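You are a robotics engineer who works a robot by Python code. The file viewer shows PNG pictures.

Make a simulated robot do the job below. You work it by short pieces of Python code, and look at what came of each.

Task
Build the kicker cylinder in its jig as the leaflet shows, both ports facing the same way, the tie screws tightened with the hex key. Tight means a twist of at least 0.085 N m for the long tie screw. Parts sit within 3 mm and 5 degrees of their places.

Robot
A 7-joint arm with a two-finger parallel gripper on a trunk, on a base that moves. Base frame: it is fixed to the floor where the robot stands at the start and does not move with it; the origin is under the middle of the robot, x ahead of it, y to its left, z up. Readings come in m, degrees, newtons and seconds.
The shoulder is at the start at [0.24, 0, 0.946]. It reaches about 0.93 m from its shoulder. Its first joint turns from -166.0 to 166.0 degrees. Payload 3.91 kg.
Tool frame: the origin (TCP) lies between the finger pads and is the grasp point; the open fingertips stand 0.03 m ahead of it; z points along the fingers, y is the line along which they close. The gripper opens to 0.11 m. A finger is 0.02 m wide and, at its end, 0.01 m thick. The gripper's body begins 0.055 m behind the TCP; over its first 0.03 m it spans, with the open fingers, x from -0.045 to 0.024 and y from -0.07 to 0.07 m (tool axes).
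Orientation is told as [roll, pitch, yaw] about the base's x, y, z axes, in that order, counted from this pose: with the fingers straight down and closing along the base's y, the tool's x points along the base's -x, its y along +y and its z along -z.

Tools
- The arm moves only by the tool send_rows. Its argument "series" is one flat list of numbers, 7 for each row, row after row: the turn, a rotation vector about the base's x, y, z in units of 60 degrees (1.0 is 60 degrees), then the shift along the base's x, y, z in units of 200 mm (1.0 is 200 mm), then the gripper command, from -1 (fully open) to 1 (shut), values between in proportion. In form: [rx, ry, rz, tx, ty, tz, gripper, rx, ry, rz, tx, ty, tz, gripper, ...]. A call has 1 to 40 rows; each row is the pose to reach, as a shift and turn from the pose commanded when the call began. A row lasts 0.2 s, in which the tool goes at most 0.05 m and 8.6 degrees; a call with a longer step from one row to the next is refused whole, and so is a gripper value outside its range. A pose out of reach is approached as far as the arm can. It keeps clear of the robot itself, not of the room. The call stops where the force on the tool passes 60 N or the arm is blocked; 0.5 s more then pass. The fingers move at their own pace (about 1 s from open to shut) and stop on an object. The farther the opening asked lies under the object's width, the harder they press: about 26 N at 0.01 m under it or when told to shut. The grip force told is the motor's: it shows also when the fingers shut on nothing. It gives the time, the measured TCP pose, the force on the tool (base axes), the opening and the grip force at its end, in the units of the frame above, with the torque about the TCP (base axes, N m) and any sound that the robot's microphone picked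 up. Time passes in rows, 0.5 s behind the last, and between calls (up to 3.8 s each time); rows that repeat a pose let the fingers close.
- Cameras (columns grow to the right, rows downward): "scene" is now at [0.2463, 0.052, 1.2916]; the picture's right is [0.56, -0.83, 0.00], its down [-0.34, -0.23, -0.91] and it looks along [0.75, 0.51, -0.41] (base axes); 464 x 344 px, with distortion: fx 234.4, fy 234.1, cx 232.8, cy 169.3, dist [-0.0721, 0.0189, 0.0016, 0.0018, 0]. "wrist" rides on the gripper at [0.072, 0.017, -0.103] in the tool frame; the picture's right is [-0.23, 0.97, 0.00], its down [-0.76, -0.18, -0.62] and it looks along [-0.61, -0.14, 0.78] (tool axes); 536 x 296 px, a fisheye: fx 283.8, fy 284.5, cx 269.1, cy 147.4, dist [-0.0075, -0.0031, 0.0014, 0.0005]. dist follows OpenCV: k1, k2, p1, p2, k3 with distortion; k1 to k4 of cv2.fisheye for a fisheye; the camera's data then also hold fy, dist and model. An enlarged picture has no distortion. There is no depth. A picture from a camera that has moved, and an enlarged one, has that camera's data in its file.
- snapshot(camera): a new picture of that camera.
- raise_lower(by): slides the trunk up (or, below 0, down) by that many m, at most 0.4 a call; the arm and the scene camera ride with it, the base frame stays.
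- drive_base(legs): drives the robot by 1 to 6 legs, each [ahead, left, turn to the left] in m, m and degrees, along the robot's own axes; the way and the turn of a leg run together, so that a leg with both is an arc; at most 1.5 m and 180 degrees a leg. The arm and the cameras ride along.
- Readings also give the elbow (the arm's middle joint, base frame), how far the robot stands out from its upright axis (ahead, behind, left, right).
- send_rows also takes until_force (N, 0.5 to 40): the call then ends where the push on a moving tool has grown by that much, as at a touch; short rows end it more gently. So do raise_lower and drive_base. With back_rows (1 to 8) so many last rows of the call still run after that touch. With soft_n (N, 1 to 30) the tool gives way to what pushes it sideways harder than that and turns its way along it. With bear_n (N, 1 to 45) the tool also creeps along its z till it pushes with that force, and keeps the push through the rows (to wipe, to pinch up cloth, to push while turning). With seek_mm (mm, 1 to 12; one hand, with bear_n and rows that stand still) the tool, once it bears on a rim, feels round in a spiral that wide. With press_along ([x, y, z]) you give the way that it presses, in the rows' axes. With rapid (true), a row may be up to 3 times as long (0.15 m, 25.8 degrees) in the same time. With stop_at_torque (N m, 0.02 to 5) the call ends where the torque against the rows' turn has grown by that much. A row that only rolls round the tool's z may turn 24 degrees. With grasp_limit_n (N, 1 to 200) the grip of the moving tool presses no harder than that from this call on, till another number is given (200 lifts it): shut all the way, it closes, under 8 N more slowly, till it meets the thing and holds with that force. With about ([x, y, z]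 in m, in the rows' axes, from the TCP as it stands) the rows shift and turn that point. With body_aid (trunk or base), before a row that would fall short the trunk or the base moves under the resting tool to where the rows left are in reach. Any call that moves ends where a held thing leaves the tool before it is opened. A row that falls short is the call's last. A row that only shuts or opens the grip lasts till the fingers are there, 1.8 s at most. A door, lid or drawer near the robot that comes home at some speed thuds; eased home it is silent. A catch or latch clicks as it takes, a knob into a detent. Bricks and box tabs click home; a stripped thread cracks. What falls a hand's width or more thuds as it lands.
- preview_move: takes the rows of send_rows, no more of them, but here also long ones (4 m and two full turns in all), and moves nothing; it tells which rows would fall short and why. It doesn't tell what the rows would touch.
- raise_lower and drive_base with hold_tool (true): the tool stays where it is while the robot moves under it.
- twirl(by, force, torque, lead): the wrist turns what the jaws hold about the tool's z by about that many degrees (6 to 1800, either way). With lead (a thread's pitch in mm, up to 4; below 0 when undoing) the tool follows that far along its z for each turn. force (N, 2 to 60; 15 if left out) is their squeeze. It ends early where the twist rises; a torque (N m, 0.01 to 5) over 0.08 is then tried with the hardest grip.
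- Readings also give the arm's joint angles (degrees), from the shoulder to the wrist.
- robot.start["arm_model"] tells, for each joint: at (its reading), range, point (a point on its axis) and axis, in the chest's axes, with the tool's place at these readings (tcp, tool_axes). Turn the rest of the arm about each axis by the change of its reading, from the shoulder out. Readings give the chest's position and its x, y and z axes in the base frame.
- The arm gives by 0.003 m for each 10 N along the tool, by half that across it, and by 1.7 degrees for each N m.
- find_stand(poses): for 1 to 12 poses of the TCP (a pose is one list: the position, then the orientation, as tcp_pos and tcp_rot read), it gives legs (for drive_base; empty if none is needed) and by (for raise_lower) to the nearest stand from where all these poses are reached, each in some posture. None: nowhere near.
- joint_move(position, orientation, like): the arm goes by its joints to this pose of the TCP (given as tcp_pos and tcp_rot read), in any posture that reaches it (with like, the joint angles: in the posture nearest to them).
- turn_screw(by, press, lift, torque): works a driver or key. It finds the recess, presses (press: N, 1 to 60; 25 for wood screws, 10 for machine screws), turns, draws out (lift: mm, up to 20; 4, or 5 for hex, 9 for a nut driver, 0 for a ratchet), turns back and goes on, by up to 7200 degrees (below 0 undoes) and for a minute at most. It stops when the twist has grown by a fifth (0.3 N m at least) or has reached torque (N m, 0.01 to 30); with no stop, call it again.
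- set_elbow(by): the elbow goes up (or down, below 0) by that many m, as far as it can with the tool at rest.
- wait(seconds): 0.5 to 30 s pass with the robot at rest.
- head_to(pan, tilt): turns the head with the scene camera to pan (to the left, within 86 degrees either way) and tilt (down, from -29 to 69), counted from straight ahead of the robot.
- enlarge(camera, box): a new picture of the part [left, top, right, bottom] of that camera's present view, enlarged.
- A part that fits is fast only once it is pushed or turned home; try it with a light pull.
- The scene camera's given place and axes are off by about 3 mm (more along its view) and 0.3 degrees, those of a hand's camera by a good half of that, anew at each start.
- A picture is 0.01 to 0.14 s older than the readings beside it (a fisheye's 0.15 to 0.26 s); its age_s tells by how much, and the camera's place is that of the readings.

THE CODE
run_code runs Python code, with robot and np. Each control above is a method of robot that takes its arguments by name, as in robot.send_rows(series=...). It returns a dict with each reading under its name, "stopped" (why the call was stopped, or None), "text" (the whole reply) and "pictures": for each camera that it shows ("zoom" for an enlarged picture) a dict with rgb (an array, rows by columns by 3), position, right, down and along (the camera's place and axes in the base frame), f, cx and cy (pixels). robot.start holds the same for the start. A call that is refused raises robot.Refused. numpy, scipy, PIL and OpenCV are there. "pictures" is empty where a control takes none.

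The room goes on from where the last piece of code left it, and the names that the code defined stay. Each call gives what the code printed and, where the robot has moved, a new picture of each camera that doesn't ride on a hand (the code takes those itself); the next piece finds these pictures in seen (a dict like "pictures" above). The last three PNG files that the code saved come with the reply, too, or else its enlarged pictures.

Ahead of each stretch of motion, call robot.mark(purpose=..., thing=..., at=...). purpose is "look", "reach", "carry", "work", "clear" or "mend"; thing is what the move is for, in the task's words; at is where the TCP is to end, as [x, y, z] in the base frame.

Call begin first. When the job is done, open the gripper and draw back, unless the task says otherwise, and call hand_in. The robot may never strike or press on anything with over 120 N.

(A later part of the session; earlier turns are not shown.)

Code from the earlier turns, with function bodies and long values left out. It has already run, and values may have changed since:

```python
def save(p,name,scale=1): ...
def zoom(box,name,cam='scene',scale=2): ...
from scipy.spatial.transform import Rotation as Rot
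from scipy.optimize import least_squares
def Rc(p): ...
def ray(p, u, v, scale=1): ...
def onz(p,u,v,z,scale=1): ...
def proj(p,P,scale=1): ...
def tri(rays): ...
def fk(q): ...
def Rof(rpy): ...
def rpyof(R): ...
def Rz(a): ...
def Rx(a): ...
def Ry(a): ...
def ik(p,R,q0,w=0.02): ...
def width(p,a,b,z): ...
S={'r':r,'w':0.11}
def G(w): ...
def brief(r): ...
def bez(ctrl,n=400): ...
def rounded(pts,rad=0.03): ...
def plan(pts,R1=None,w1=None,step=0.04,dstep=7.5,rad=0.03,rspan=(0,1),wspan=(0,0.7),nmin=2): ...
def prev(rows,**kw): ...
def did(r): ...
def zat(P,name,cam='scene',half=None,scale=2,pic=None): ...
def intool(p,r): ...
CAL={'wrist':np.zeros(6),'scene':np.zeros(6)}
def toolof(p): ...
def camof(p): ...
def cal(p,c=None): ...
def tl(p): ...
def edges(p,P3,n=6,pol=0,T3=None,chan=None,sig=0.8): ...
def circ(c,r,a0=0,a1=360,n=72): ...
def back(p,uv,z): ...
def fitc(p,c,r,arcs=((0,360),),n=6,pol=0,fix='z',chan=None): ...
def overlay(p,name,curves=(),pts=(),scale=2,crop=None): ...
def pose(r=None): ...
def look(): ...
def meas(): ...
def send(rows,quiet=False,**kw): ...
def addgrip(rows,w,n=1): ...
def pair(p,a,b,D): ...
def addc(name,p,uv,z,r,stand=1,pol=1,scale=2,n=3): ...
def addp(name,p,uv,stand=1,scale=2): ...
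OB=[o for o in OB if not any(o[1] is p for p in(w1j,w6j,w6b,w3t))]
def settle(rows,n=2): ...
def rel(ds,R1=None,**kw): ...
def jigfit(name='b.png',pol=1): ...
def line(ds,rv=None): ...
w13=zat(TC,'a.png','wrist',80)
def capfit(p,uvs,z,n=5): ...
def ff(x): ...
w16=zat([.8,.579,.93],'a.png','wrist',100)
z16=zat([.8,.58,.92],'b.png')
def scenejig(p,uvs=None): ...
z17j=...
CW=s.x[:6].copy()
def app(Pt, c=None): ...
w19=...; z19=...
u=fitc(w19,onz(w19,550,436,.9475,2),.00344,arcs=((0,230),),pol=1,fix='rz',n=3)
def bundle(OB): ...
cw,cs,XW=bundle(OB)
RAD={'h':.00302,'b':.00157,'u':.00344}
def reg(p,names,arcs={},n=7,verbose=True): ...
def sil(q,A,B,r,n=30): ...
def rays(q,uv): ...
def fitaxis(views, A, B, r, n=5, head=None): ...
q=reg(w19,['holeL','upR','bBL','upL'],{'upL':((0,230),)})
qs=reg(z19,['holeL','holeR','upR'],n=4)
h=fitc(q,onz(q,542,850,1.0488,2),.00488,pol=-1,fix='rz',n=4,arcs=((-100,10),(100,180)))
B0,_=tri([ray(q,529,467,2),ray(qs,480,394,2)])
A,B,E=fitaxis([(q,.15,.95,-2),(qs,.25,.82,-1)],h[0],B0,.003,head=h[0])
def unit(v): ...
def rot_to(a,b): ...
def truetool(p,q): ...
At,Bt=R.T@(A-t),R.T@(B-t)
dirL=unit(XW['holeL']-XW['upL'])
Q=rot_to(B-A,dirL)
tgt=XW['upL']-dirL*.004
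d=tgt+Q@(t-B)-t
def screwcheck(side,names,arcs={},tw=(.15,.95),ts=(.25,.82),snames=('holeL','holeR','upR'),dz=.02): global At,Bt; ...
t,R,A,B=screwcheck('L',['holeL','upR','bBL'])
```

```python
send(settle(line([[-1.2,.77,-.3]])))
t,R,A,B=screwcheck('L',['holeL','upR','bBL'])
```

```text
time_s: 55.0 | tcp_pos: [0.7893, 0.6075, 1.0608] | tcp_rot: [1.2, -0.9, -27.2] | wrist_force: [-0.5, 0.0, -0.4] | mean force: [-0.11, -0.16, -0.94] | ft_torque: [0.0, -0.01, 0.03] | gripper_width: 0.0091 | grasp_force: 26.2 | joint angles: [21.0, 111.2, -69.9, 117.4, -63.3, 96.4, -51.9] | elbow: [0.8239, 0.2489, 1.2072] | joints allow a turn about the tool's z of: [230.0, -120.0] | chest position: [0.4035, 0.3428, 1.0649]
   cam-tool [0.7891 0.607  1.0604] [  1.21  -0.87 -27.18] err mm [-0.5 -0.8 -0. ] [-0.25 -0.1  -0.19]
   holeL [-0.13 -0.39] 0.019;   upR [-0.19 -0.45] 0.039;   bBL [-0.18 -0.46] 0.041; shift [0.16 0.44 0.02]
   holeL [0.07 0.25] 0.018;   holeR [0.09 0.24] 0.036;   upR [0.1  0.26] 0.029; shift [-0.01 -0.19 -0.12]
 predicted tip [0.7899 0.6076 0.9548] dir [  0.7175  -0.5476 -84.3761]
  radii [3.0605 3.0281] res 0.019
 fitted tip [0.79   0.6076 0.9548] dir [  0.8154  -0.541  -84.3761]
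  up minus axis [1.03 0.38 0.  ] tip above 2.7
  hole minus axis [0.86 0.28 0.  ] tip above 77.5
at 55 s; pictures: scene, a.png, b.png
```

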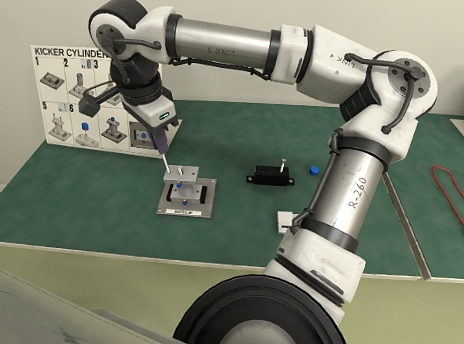

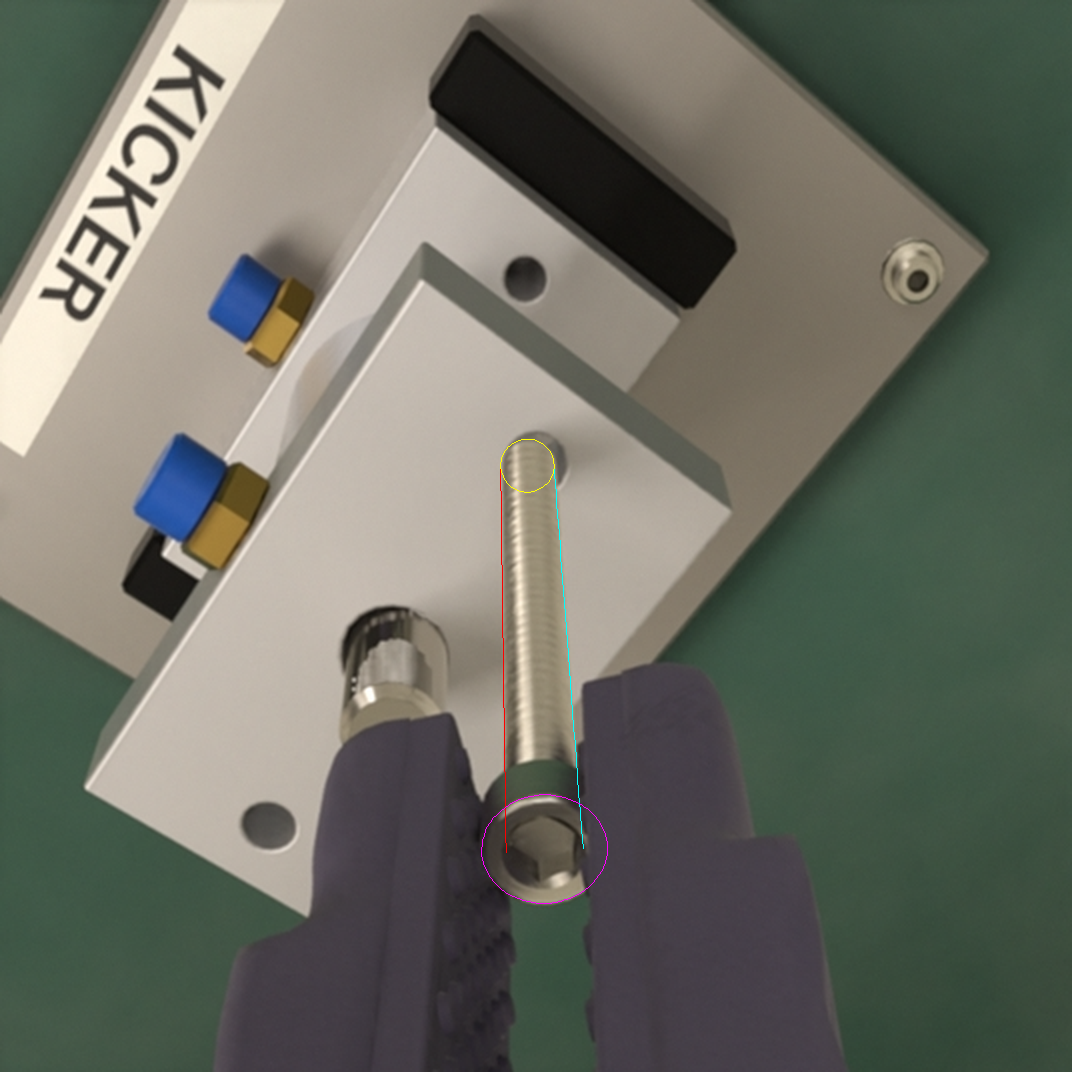

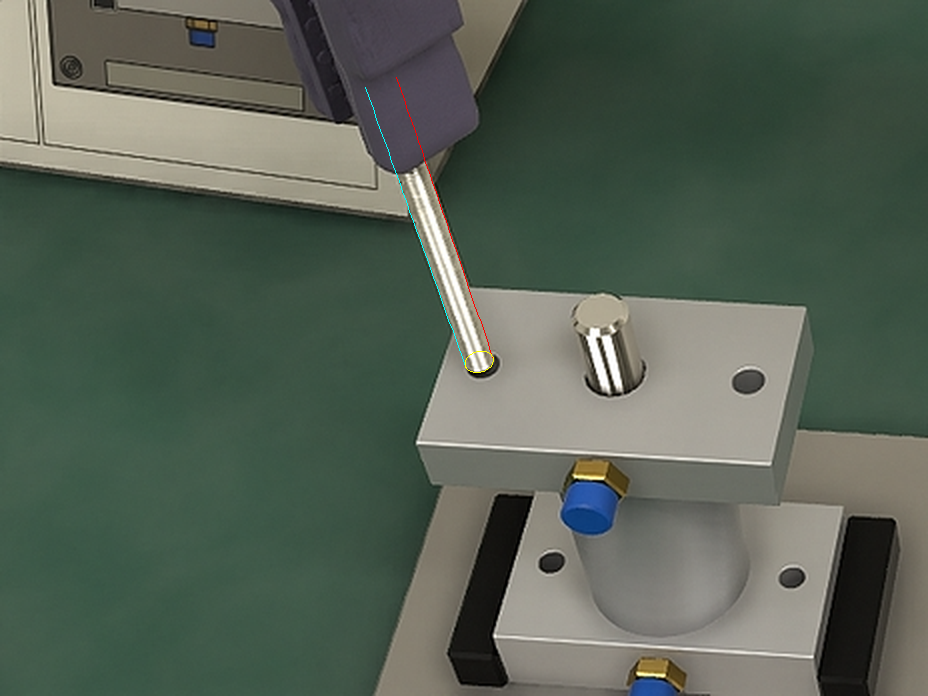

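```python
zs=[0.3,1.5,3,5,8,12,17,22,27,32,37,42,47,52,57,62,67,71,73.5]
rows=line([np.array([.8,.1,0])+dirL*z for z in zs])
r=send(settle(rows),until_force=3.5)
w20=zat(XW['upL']+[0,0,-.02],'a.png','wrist',70);z20=zat(XW['upL']+[0,-.02,-.035],'b.png')
```

```text
time_s: 59.4 | tcp_pos: [0.7914, 0.6056, 0.9863] | tcp_rot: [1.2, -0.9, -27.2] | wrist_force: [0.6, -0.1, 0.2] | mean force: [0.84, 0.42, -0.22] | ft_torque: [-0.01, -0.02, -0.03] | gripper_width: 0.0091 | grasp_force: 25.9 | joint angles: [21.0, 106.5, -78.1, 122.8, -71.2, 90.3, -50.0] | elbow: [0.8353, 0.2475, 1.1762] | joints allow a turn about the tool's z of: [230.0, -120.0] | chest position: [0.4035, 0.3428, 1.0649]
   cam-tool [0.7916 0.6069 0.9847] [  1.19  -0.86 -27.2 ] err mm [ 0.6 -0.4 -2.2] [-0.26 -0.08 -0.21]
at 59 s; pictures: scene, a.png, b.png
```

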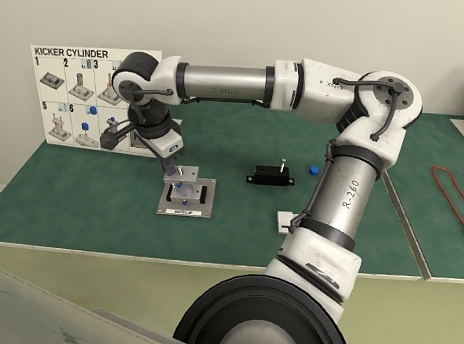

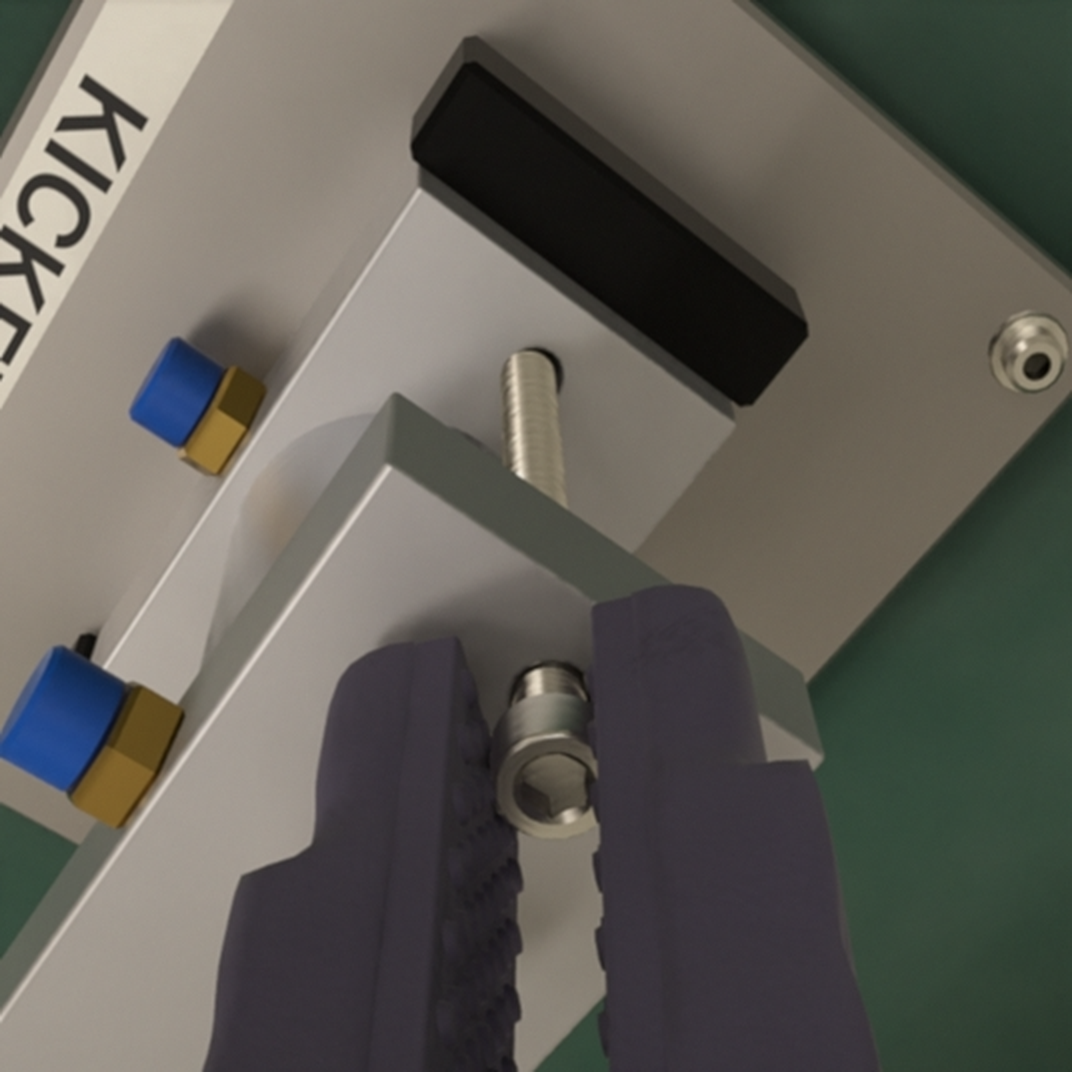

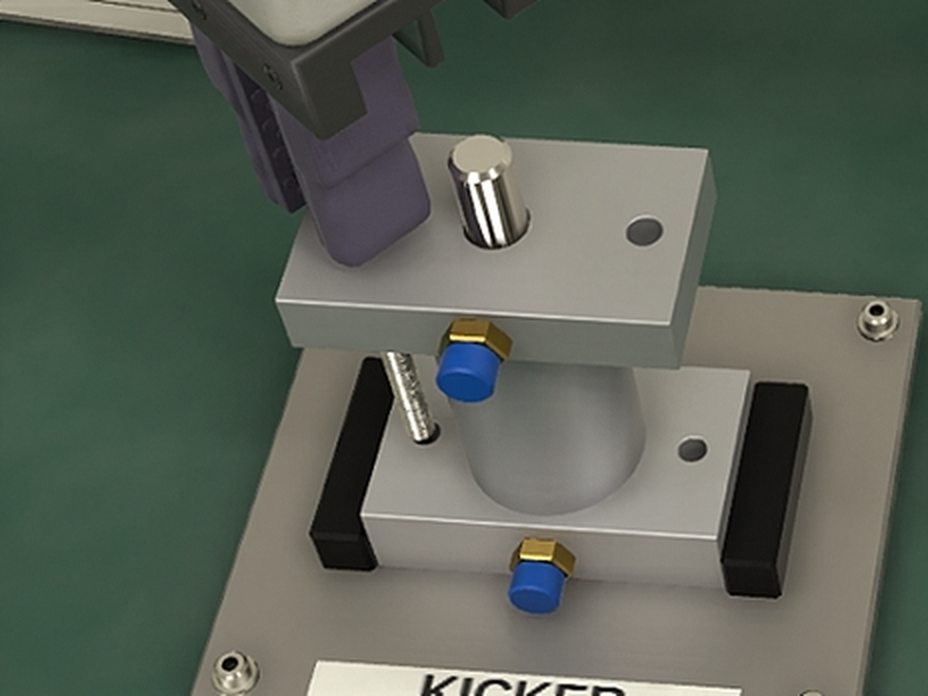

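```python
q=reg(w20,['bBL']);qs=reg(z20,['holeR','upR','bFL','bBR'],n=3);t,R=truetool(w20,q);A,B=t+R@At,t+R@Bt;print(t,A,B)
A2,B2,E=fitaxis([(q,.62,.95,-2),(qs,.68,.95,0)],A,B+[-.001,0,0],.003,n=3,head=A);print(A2,B2,(XW['holeL']-B2)*1000)
print(tri([ray(q,528,377,2),ray(qs,422,430,2)]))
overlay(q,'a.png',list(sil(q,A2,B2,.003)[1:])+[circ(B2,.003),circ(XW['holeL'],.003)],E[0],scale=6,crop=(210,150,330,270))
overlay(qs,'b.png',list(sil(qs,A2,B2,.003)[1:])+[circ(B2,.003),circ(XW['holeL'],.003)],E[1],scale=8,crop=(165,160,255,240))
zat(XW['holeL'],'c.png','wrist',20)
```

```text
bBL [ 0.13 -0.31] 0.04; shift [-0.11  0.3  -0.06]
   holeR [0.21 0.2 ] 0.033;   upR [0.29 0.18] 0.047;   bFL [0.27 0.23] 0.011;   bBR [0.23 0.14] 0.033; shift [-0.18 -0.14 -0.12]
[0.7915 0.6072 0.9846] [0.7913 0.608  0.9634] [0.792  0.6074 0.879 ]
  radii [3.0162 2.8835] res 0.017
[0.7913 0.608  0.9634] [0.7903 0.6076 0.879 ] [ 1.2289 -0.2557 -1.7255]
(array([0.7909, 0.6074, 0.8793]), [1.4650946344929107e-05, 1.4650946344905917e-05])
at 59 s; pictures: a.png, b.png, c.png
```

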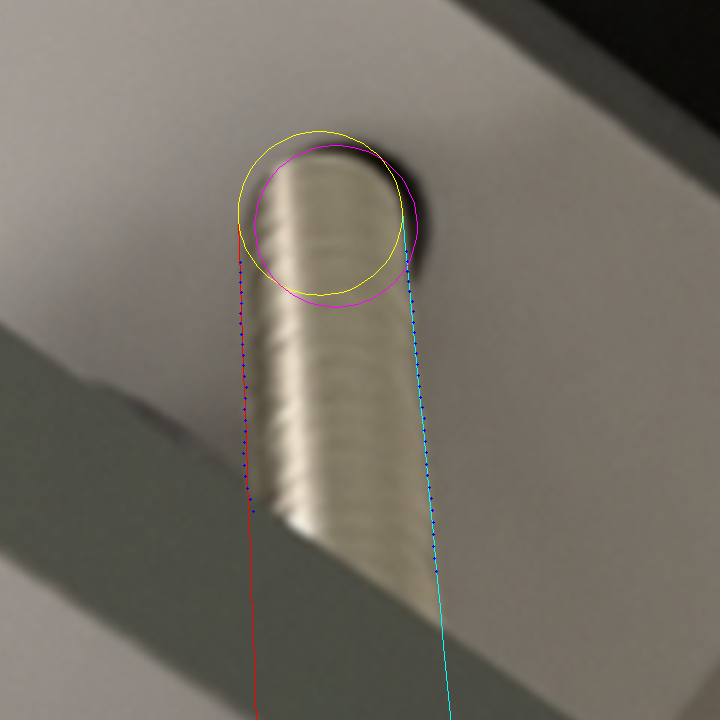

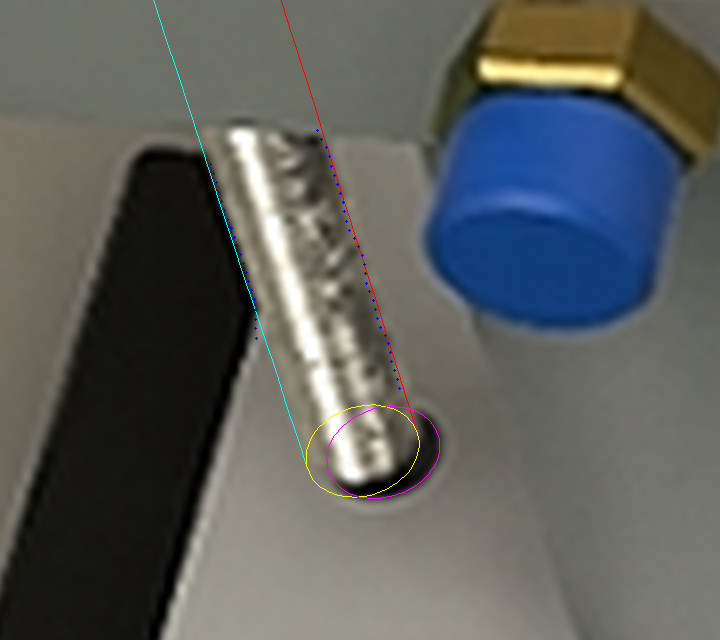

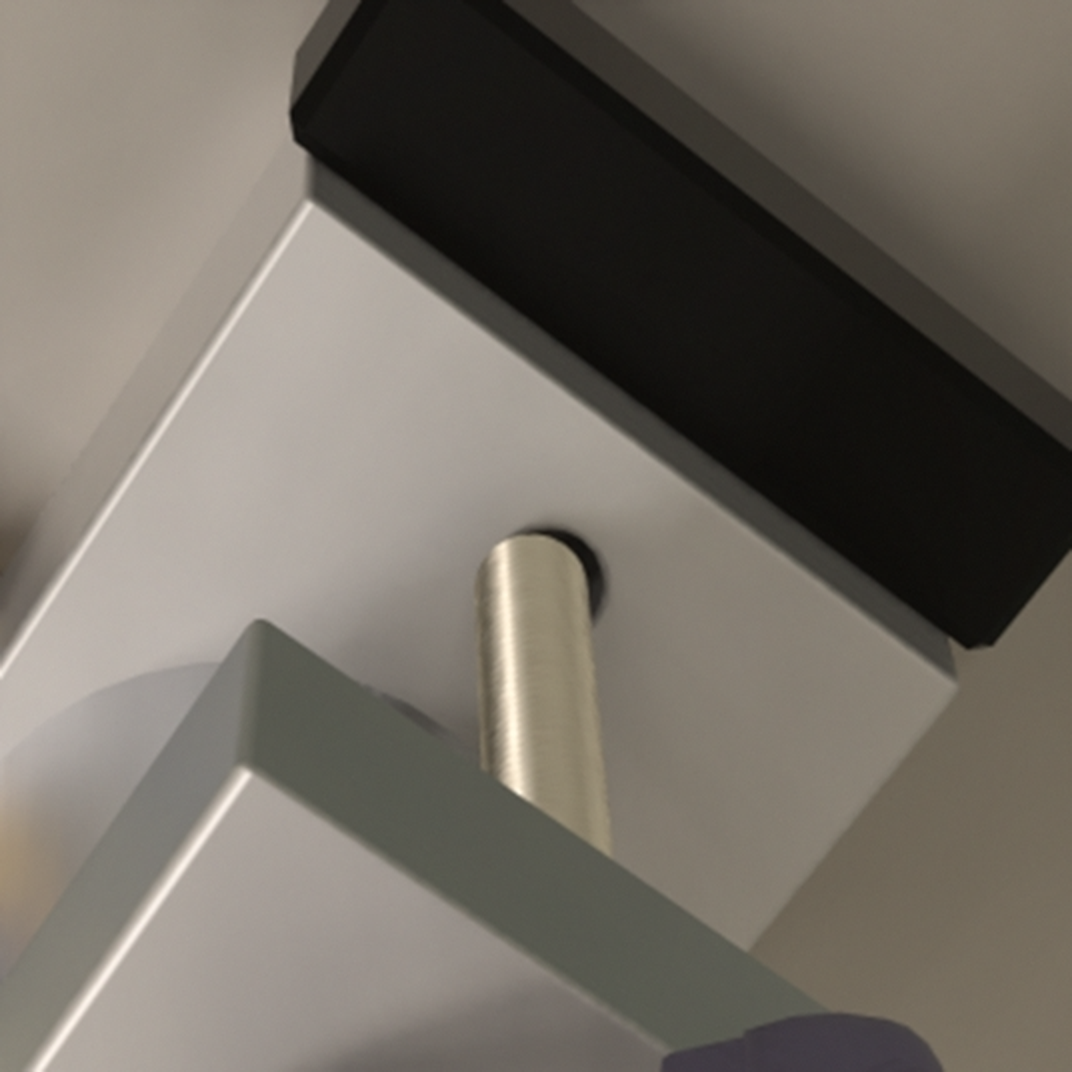

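```python
ab=(A-t);rv=[0,-.9,0]
rows=line([[0,0,0],[0,0,-.3],[0,0,-1.2],[0,0,-2.2],[0,0,-3.0]],[rv]*5)
r=send(settle(rows),until_force=3,about=[float(x) for x in ab])
w21=zat(XW['upL']+[0,0,-.02],'a.png','wrist',70);z21=zat(XW['upL']+[0,-.02,-.035],'b.png')
q=reg(w21,['bBL']);t,R=truetool(w21,q);print(t,t+R@At)
```

```text
time_s: 61.0 | tcp_pos: [0.7925, 0.6051, 0.9841] | tcp_rot: [1.7, -1.5, -27.1] | wrist_force: [0.6, -0.1, 0.5] | ft_torque: [-0.04, -0.05, 0.01] | gripper_width: 0.009 | grasp_force: 25.9 | joint angles: [21.1, 106.6, -78.3, 123.4, -72.0, 90.0, -49.6] | elbow: [0.8328, 0.246, 1.173] | joints allow a turn about the tool's z of: [220.0, -120.0] | chest position: [0.4034, 0.3428, 1.0649] | stopped in row 5: the force on the tool changed by as much as was asked; the commanded pose now lies on the row's line, as far along as the tool got
   cam-tool [0.7899 0.608  0.9845] [  1.72  -1.36 -27.21] err mm [0. 0. 0.] [0. 0. 0.]
   bBL [-1.12  0.71] 0.05; shift [ 0.91 -0.7   0.44]
[0.7908 0.6073 0.9849] [0.791  0.6081 0.9637]
at 61 s; pictures: scene, a.png, b.png
```

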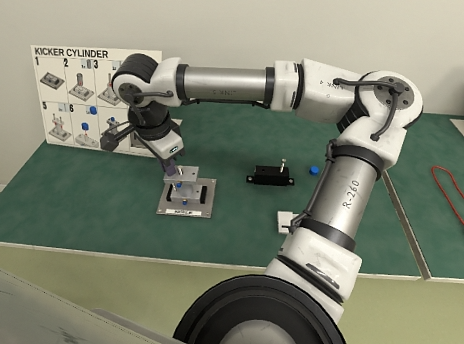

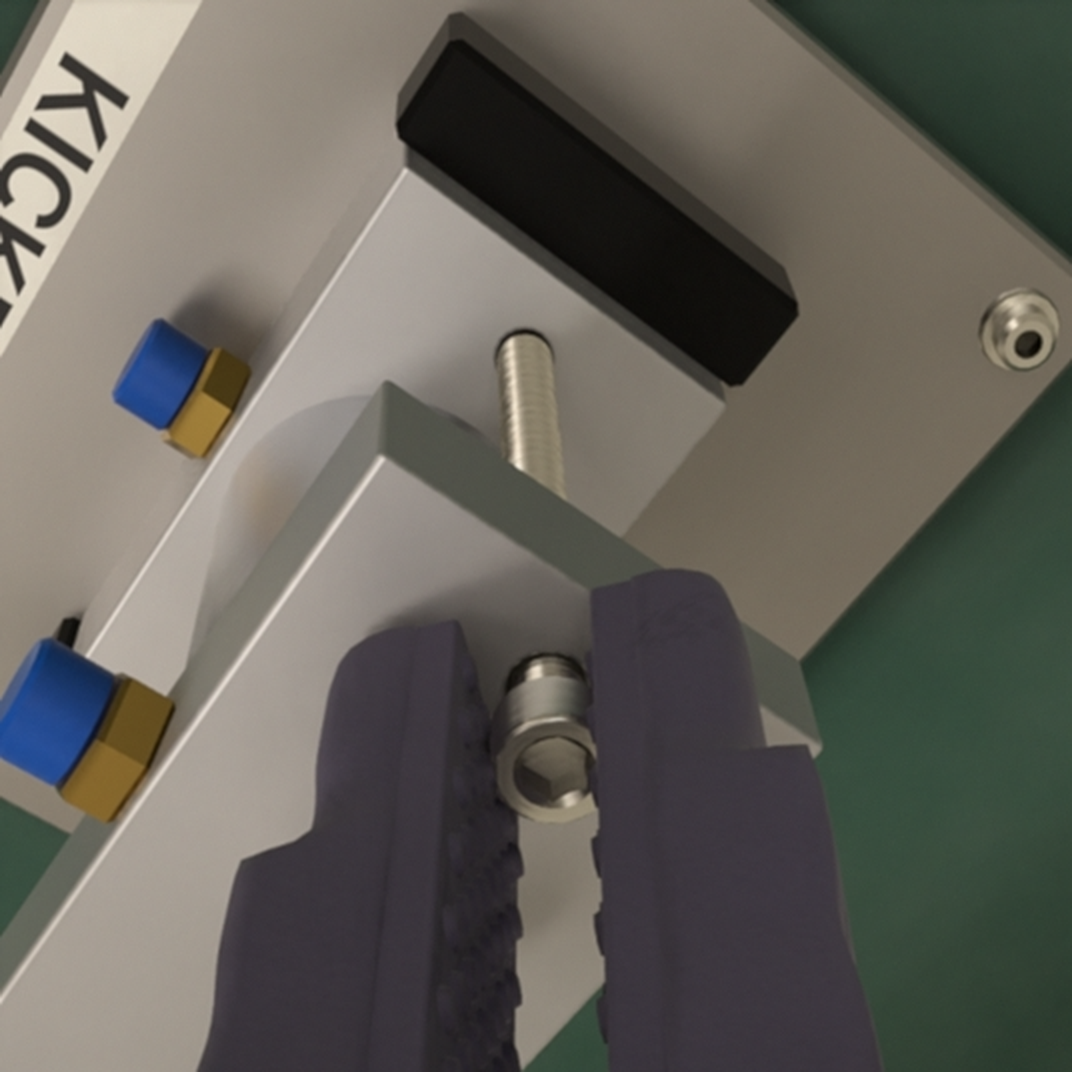

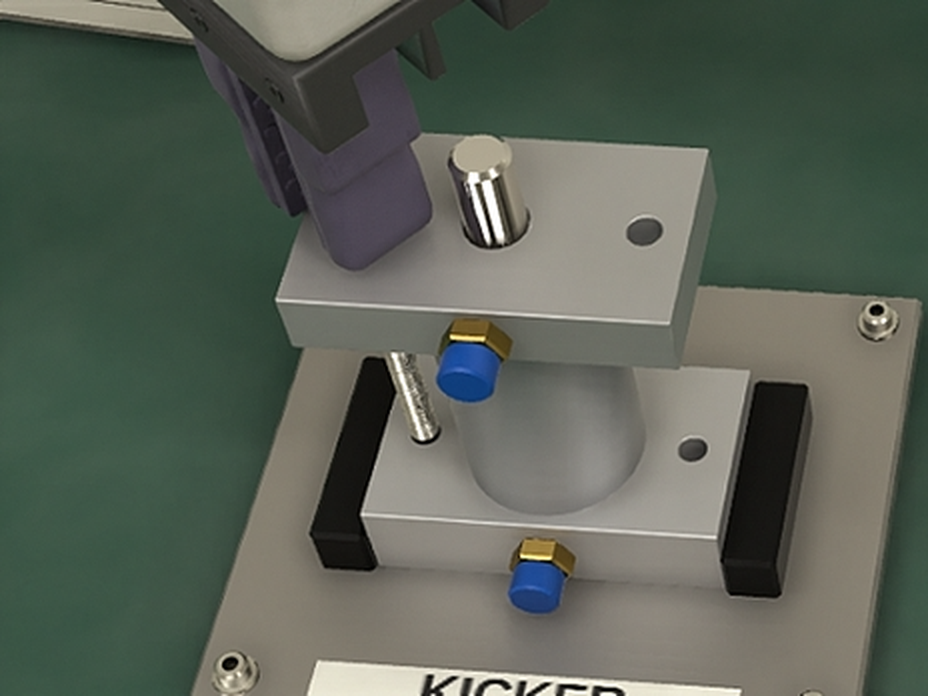

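```python
robot.mark(purpose='work',thing='tie screw',at=[0.791,0.608,0.9835])
ab=R@At;n=23
rows=line([[0,0,-.7-.5*i/n] for i in range(1,n+1)],[dirL*190*i/n for i in range(1,n+1)])
r=send(settle(rows),about=[float(x) for x in ab],stop_at_torque=0.08)
w22=zat(XW['upL']+[0,0,-.01],'a.png','wrist',80);z22=zat(XW['upL']+[0,-.02,-.035],'b.png')
```

```text
time_s: 66.0 | tcp_pos: [0.7929, 0.6074, 0.985] | tcp_rot: [1.9, -0.2, 142.8] | wrist_force: [5.2, -0.3, -0.7] | mean force: [5.01, -0.17, -0.16] | ft_torque: [-0.02, -0.13, -0.01] | gripper_width: 0.0087 | grasp_force: 26.2 | joint angles: [20.5, 110.0, -81.0, 120.5, -67.0, 88.4, 137.6] | elbow: [0.8325, 0.2553, 1.193] | joints allow a turn about the tool's z of: [40.0, -310.0] | chest position: [0.4038, 0.3428, 1.0646]
   cam-tool [0.7936 0.6075 0.9838] [  1.81  -0.23 142.79] err mm [ 3.5 -2.4  0.5] [ 0.2  -0.09  0.  ]
at 66 s; pictures: scene, a.png, b.png
```

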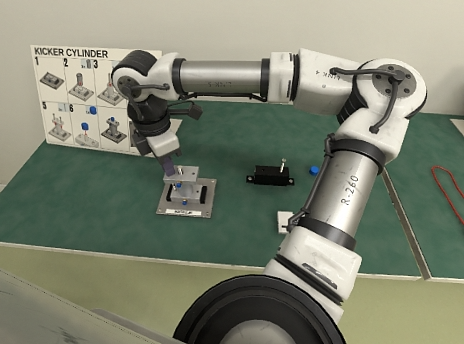

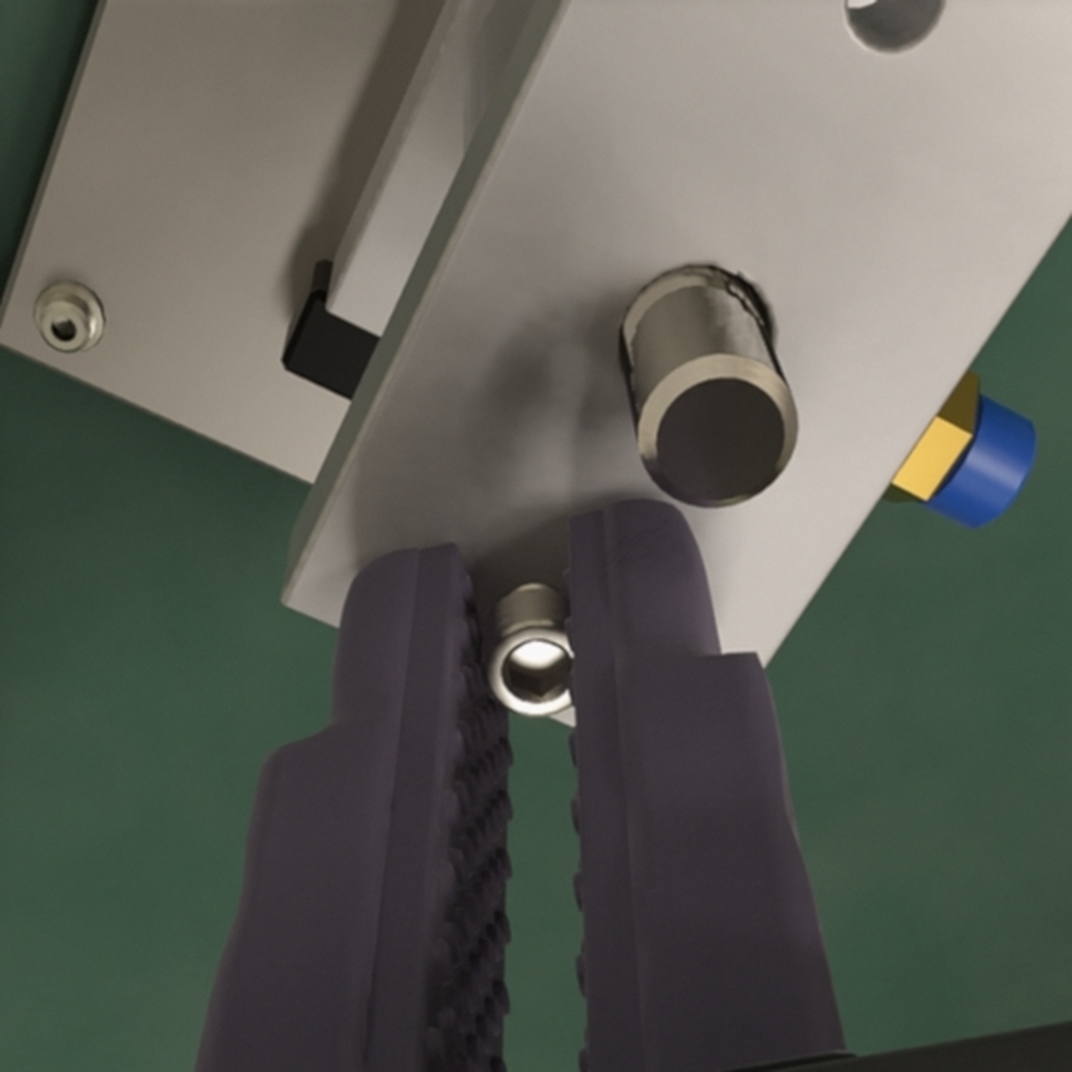

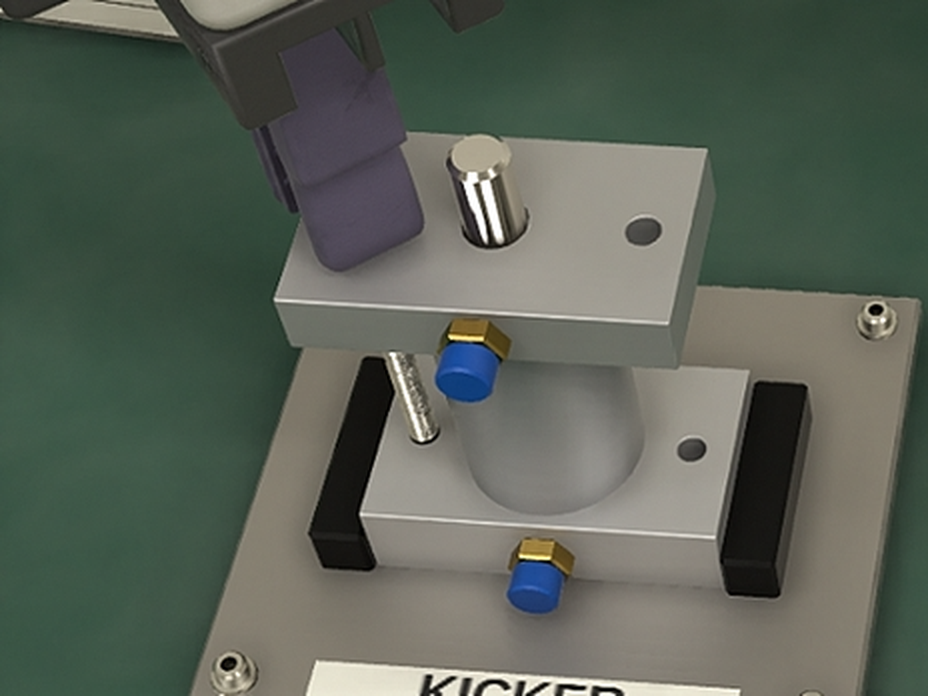

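```python
qs=reg(z22,['holeR','upR','bFL','bBR'],n=3)
XW['rod']=fitc(qs,onz(qs,481,154,.9723,2),.00475,pol=0,arcs=((-70,60),(150,270)),n=2,fix='rz')[0];print(XW['rod'],onz(qs,481,154,.9723,2))
w22b=zat(XW['upL']*.6+XW['upR']*.4,'a.png','wrist',100)
q=reg(w22b,['upR','bBL'],n=9);t,R=truetool(w22b,q);print(t)
for fx in('rz','r'):print('rod',fitc(q,XW['rod'],.00475,pol=1,fix=fx,n=4)[:3])
q2=cal(w22);q2['position']=q['position']
for fx in('rz','r'):
    h=fitc(q2,onz(q2,536,670,.963,2),.00488,pol=-1,fix=fx,n=3,arcs=((-90,160),));print(h[:3],R.T@(h[0]-t)*1000)
```

```text
holeR [0.26 0.24] 0.03;   upR [0.32 0.25] 0.039;   bFL [0.3  0.29] 0.019;   bBR [0.27 0.21] 0.027; shift [-0.2  -0.18 -0.15]
[0.7981 0.58   0.9723] [0.7981 0.5791 0.9723]
   upR [ 0.39 -0.95] 0.072;   bBL [ 1.14 -0.45] 0.433; shift [-0.36  0.95  0.1 ]
[0.7932 0.6085 0.9839]
rod (array([0.7986, 0.58  , 0.9723]), 0.00475, 0.05627038803194097)
rod (array([0.8011, 0.5786, 0.9792]), 0.00475, 0.07994365062870701)
(array([0.7928, 0.6071, 0.963 ]), 0.00488, 0.10122310870165413) [ 0.5742  0.7248 20.9431]
(array([0.7917, 0.6085, 0.96  ]), 0.00488, 0.10284233193567438) [-1.0983  0.1613 23.9201]
at 66 s; pictures: a.png
```

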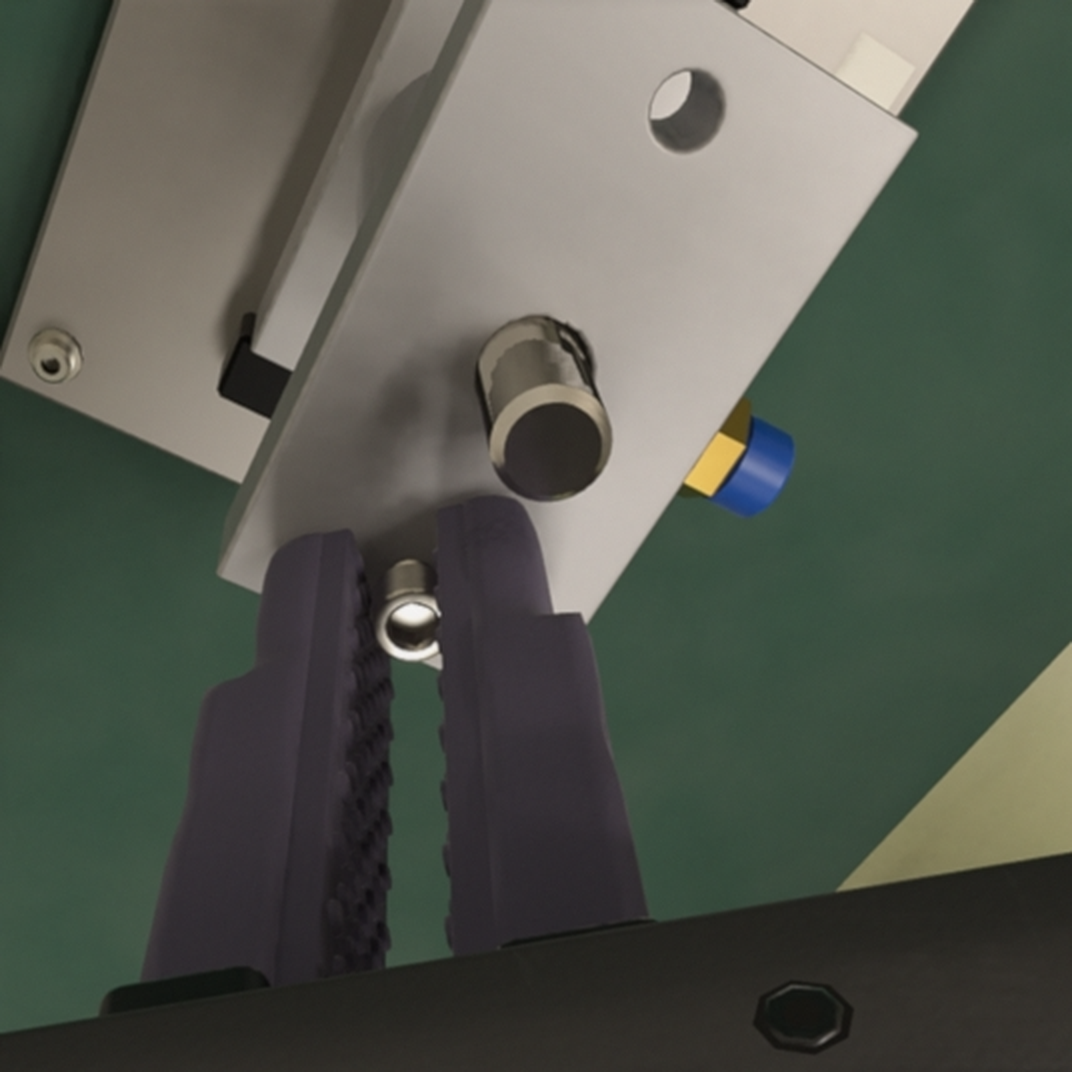

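```python
S['cmd']=(t-[.0008,0,0],R)
def rows_to(poses,ws):
    p0,R0=pose();out=[];last=np.zeros(3)
    for (p,Rk),w in zip(poses,ws):
        rv=Rot.from_matrix(Rk@R0.T).as_rotvec(degrees=True);n=np.linalg.norm(rv)
        if n>1e-6:
            c=[rv/n*(n+360*k) for k in(-1,0,1)];rv=min(c,key=lambda v:np.linalg.norm(v-last))
        last=rv;out.append(np.r_[rv/60,(np.array(p)-p0)/.2,G(w)])
    return np.array(out)
PL=np.array([.7918,.6075,.9840])
send(rows_to([pose()],[.015]),quiet=True)
ys=np.linspace(-217.2,-7.2,10)
rows=rows_to([(PL,Rof([0,0,y])) for y in ys],[.015]*len(ys))
r=send(settle(rows))
w23=zat(XW['upL']*.7+XW['upR']*.3+[0,0,-.015],'a.png','wrist',90);z23=zat(XW['upL']+[0,-.02,-.035],'b.png')
```

```text
time_s: 70.0 | tcp_pos: [0.7909, 0.6079, 0.9827] | tcp_rot: [0.3, -0.2, -6.8] | wrist_force: [0.3, 0.3, 0.0] | mean force: [0.41, -0.57, -0.36] | ft_torque: [-0.03, -0.04, -0.01] | gripper_width: 0.0147 | grasp_force: 0.0 | joint angles: [19.0, 99.6, -75.1, 122.2, -74.1, 97.0, -68.5] | elbow: [0.8461, 0.2535, 1.1331] | joints allow a turn about the tool's z of: [250.0, -100.0] | chest position: [0.4036, 0.3428, 1.0644]
   cam-tool [0.7895 0.6082 0.9827] [ 0.24 -0.11 -6.94] err mm [-2.3  0.7 -1.3] [ 0.23 -0.14  0.26]
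at 70 s; pictures: scene, a.png, b.png
```

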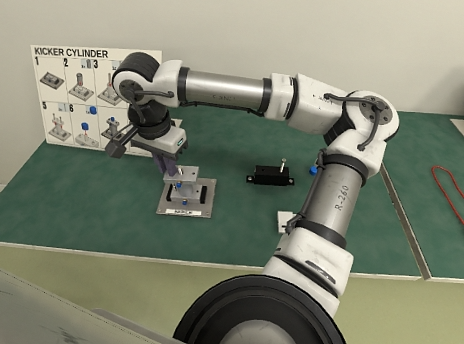

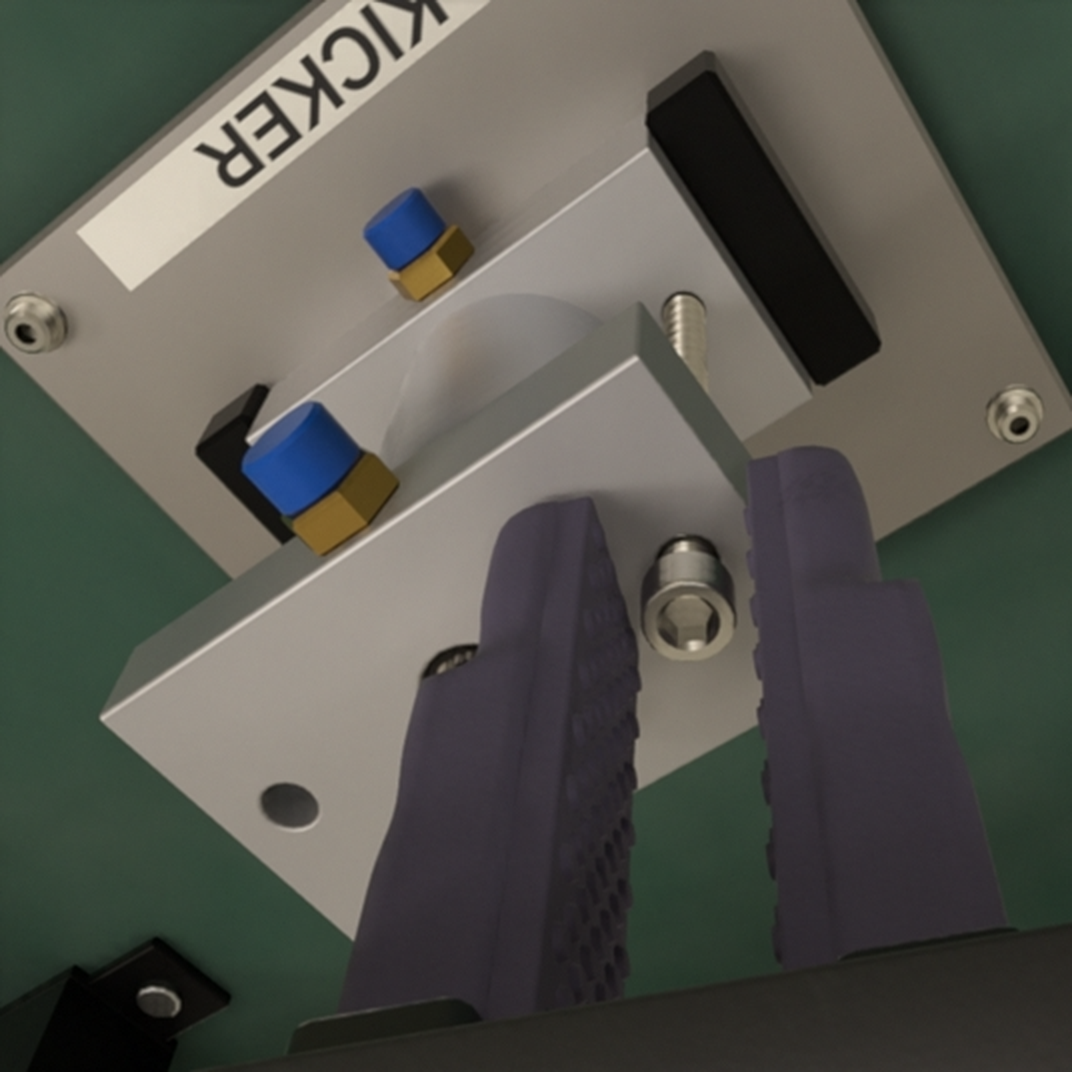

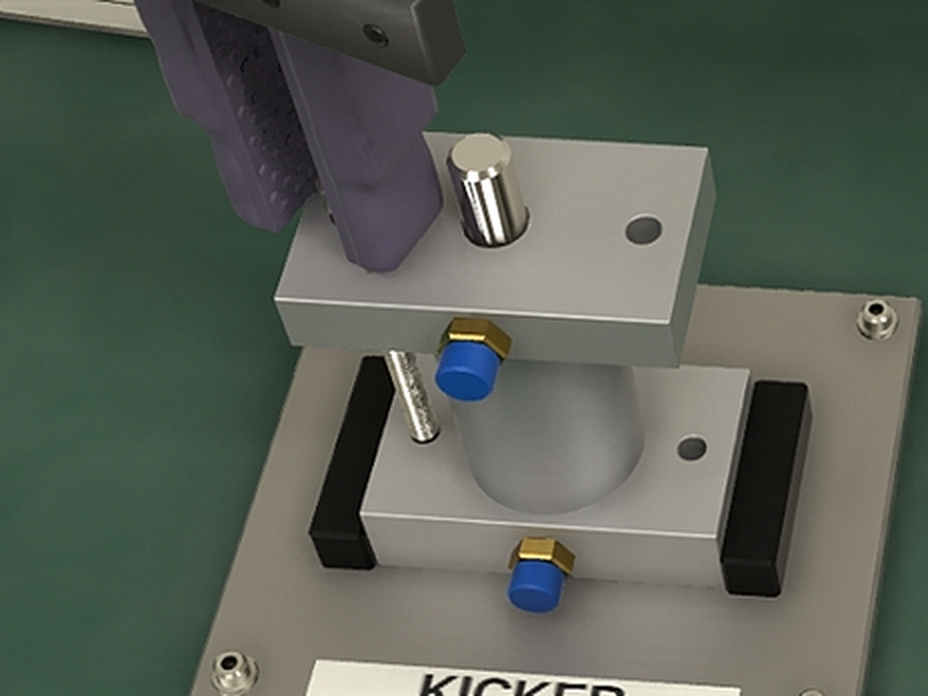

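```python
q=reg(w23,['upR','bBL','bFR'],n=5);t,R=truetool(w23,q);print(t)
for fx in('rz','r'):
    h=fitc(q,onz(q,688,621,.9625,2),.00488,pol=0,fix=fx,n=2);print(h[:3],R.T@(h[0]-t)*1000)
def zonaxis(q,uv,xy,scale=1):
    o,d=ray(q,*uv,scale);k=((np.array(xy)-o[:2])@d[:2])/(d[:2]@d[:2]);return o+k*d
print(zonaxis(q,proj(q,h[0])[0],XW['holeL'][:2]))
wz=zat(h[0],'a.png','wrist',44);qz=cal(wz);qz['position']=q['position']
overlay(qz,'a.png',[circ(h[0],.00488),circ(XW['upL'],.00344),circ(h[0]-[0,0,.006],.005)],scale=5,crop=(170,150,370,350))
```

```text
upR [-0.19  0.67] 0.036;   bBL [-2.14  0.29] 0.039;   bFR [ 0.75 -0.15] 0.038; shift [-0.1  -0.1   0.98]
[0.7894 0.6081 0.9836]
(array([0.7911, 0.6071, 0.9625]), 0.00488, 0.1744733734819681) [-1.8019 -0.836  21.1486]
(array([0.7949, 0.6058, 0.9561]), 0.00488, 0.08670121306171216) [-5.7201 -1.755  27.5786]
[0.7915 0.6071 0.9621]
at 70 s; pictures: a.png
```

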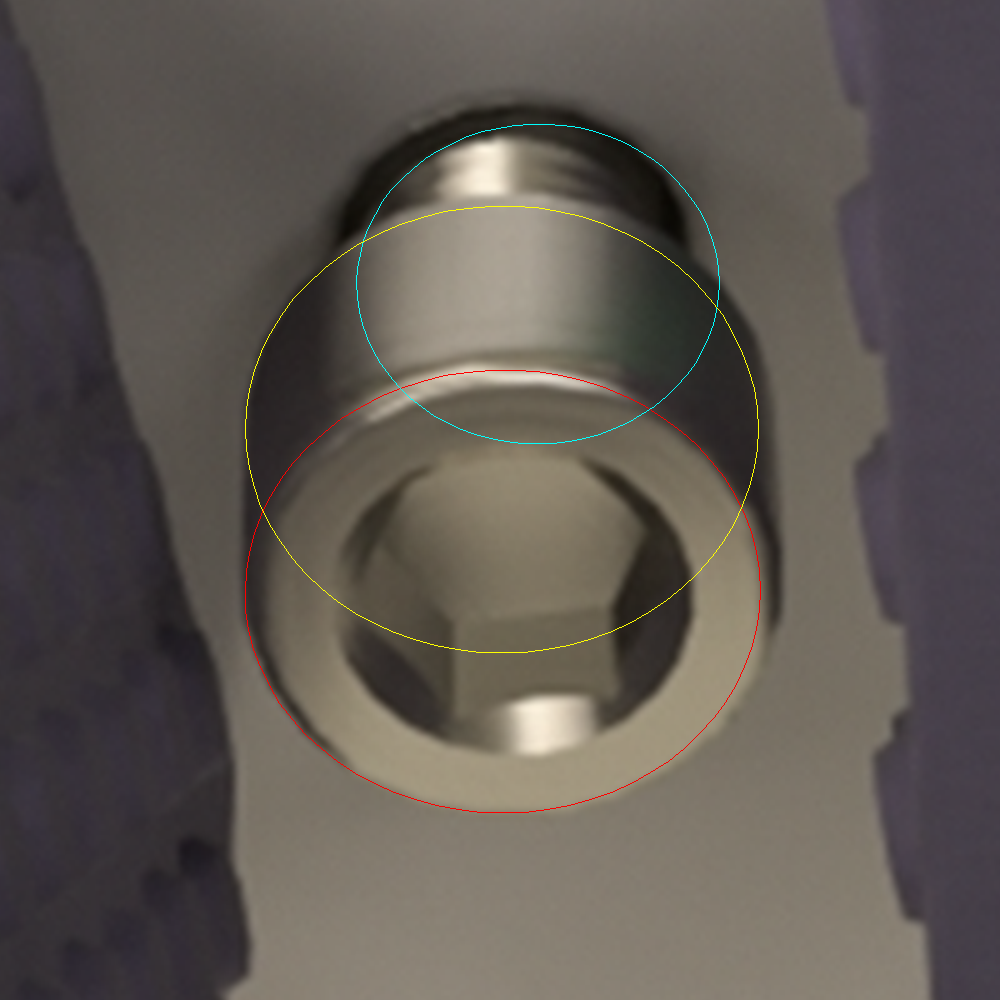

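```python
send(line([[1.3,-.6,3.2]]),quiet=True)
r=did(robot.twirl(by=1080,force=10,lead=1.0));S['cmd']=meas();S['w']=r['gripper_width'];print(S['cmd'][0],rpyof(S['cmd'][1]))
w24=zat(XW['upL']*.7+XW['upR']*.3+[0,0,-.015],'a.png','wrist',90);z24=zat(XW['upL']+[0,-.02,-.035],'b.png');w24h=zat(XW['upL']+[0,0,.005],'c.png','wrist',44)
```

```text
time_s: 109.3 | tcp_pos: [0.7937, 0.6066, 0.9821] | tcp_rot: [-0.6, 0.7, 171.8] | wrist_force: [1.1, 0.1, -0.4] | mean force: [-0.56, 0.26, 0.19] | ft_torque: [0.02, -0.01, -0.04] | gripper_width: 0.0172 | grasp_force: 0.2 | joint angles: [23.2, 121.6, -86.1, 122.5, -61.8, 76.1, 104.5] | elbow: [0.7956, 0.2478, 1.2543] | chest position: [0.4036, 0.3427, 1.0645] | fingers rolled: 1080.0 | strokes: 7
[0.7905 0.607  0.9835] [ -0.5712   0.7089 171.8178]
at 109 s; pictures: scene, a.png, b.png, c.png
```

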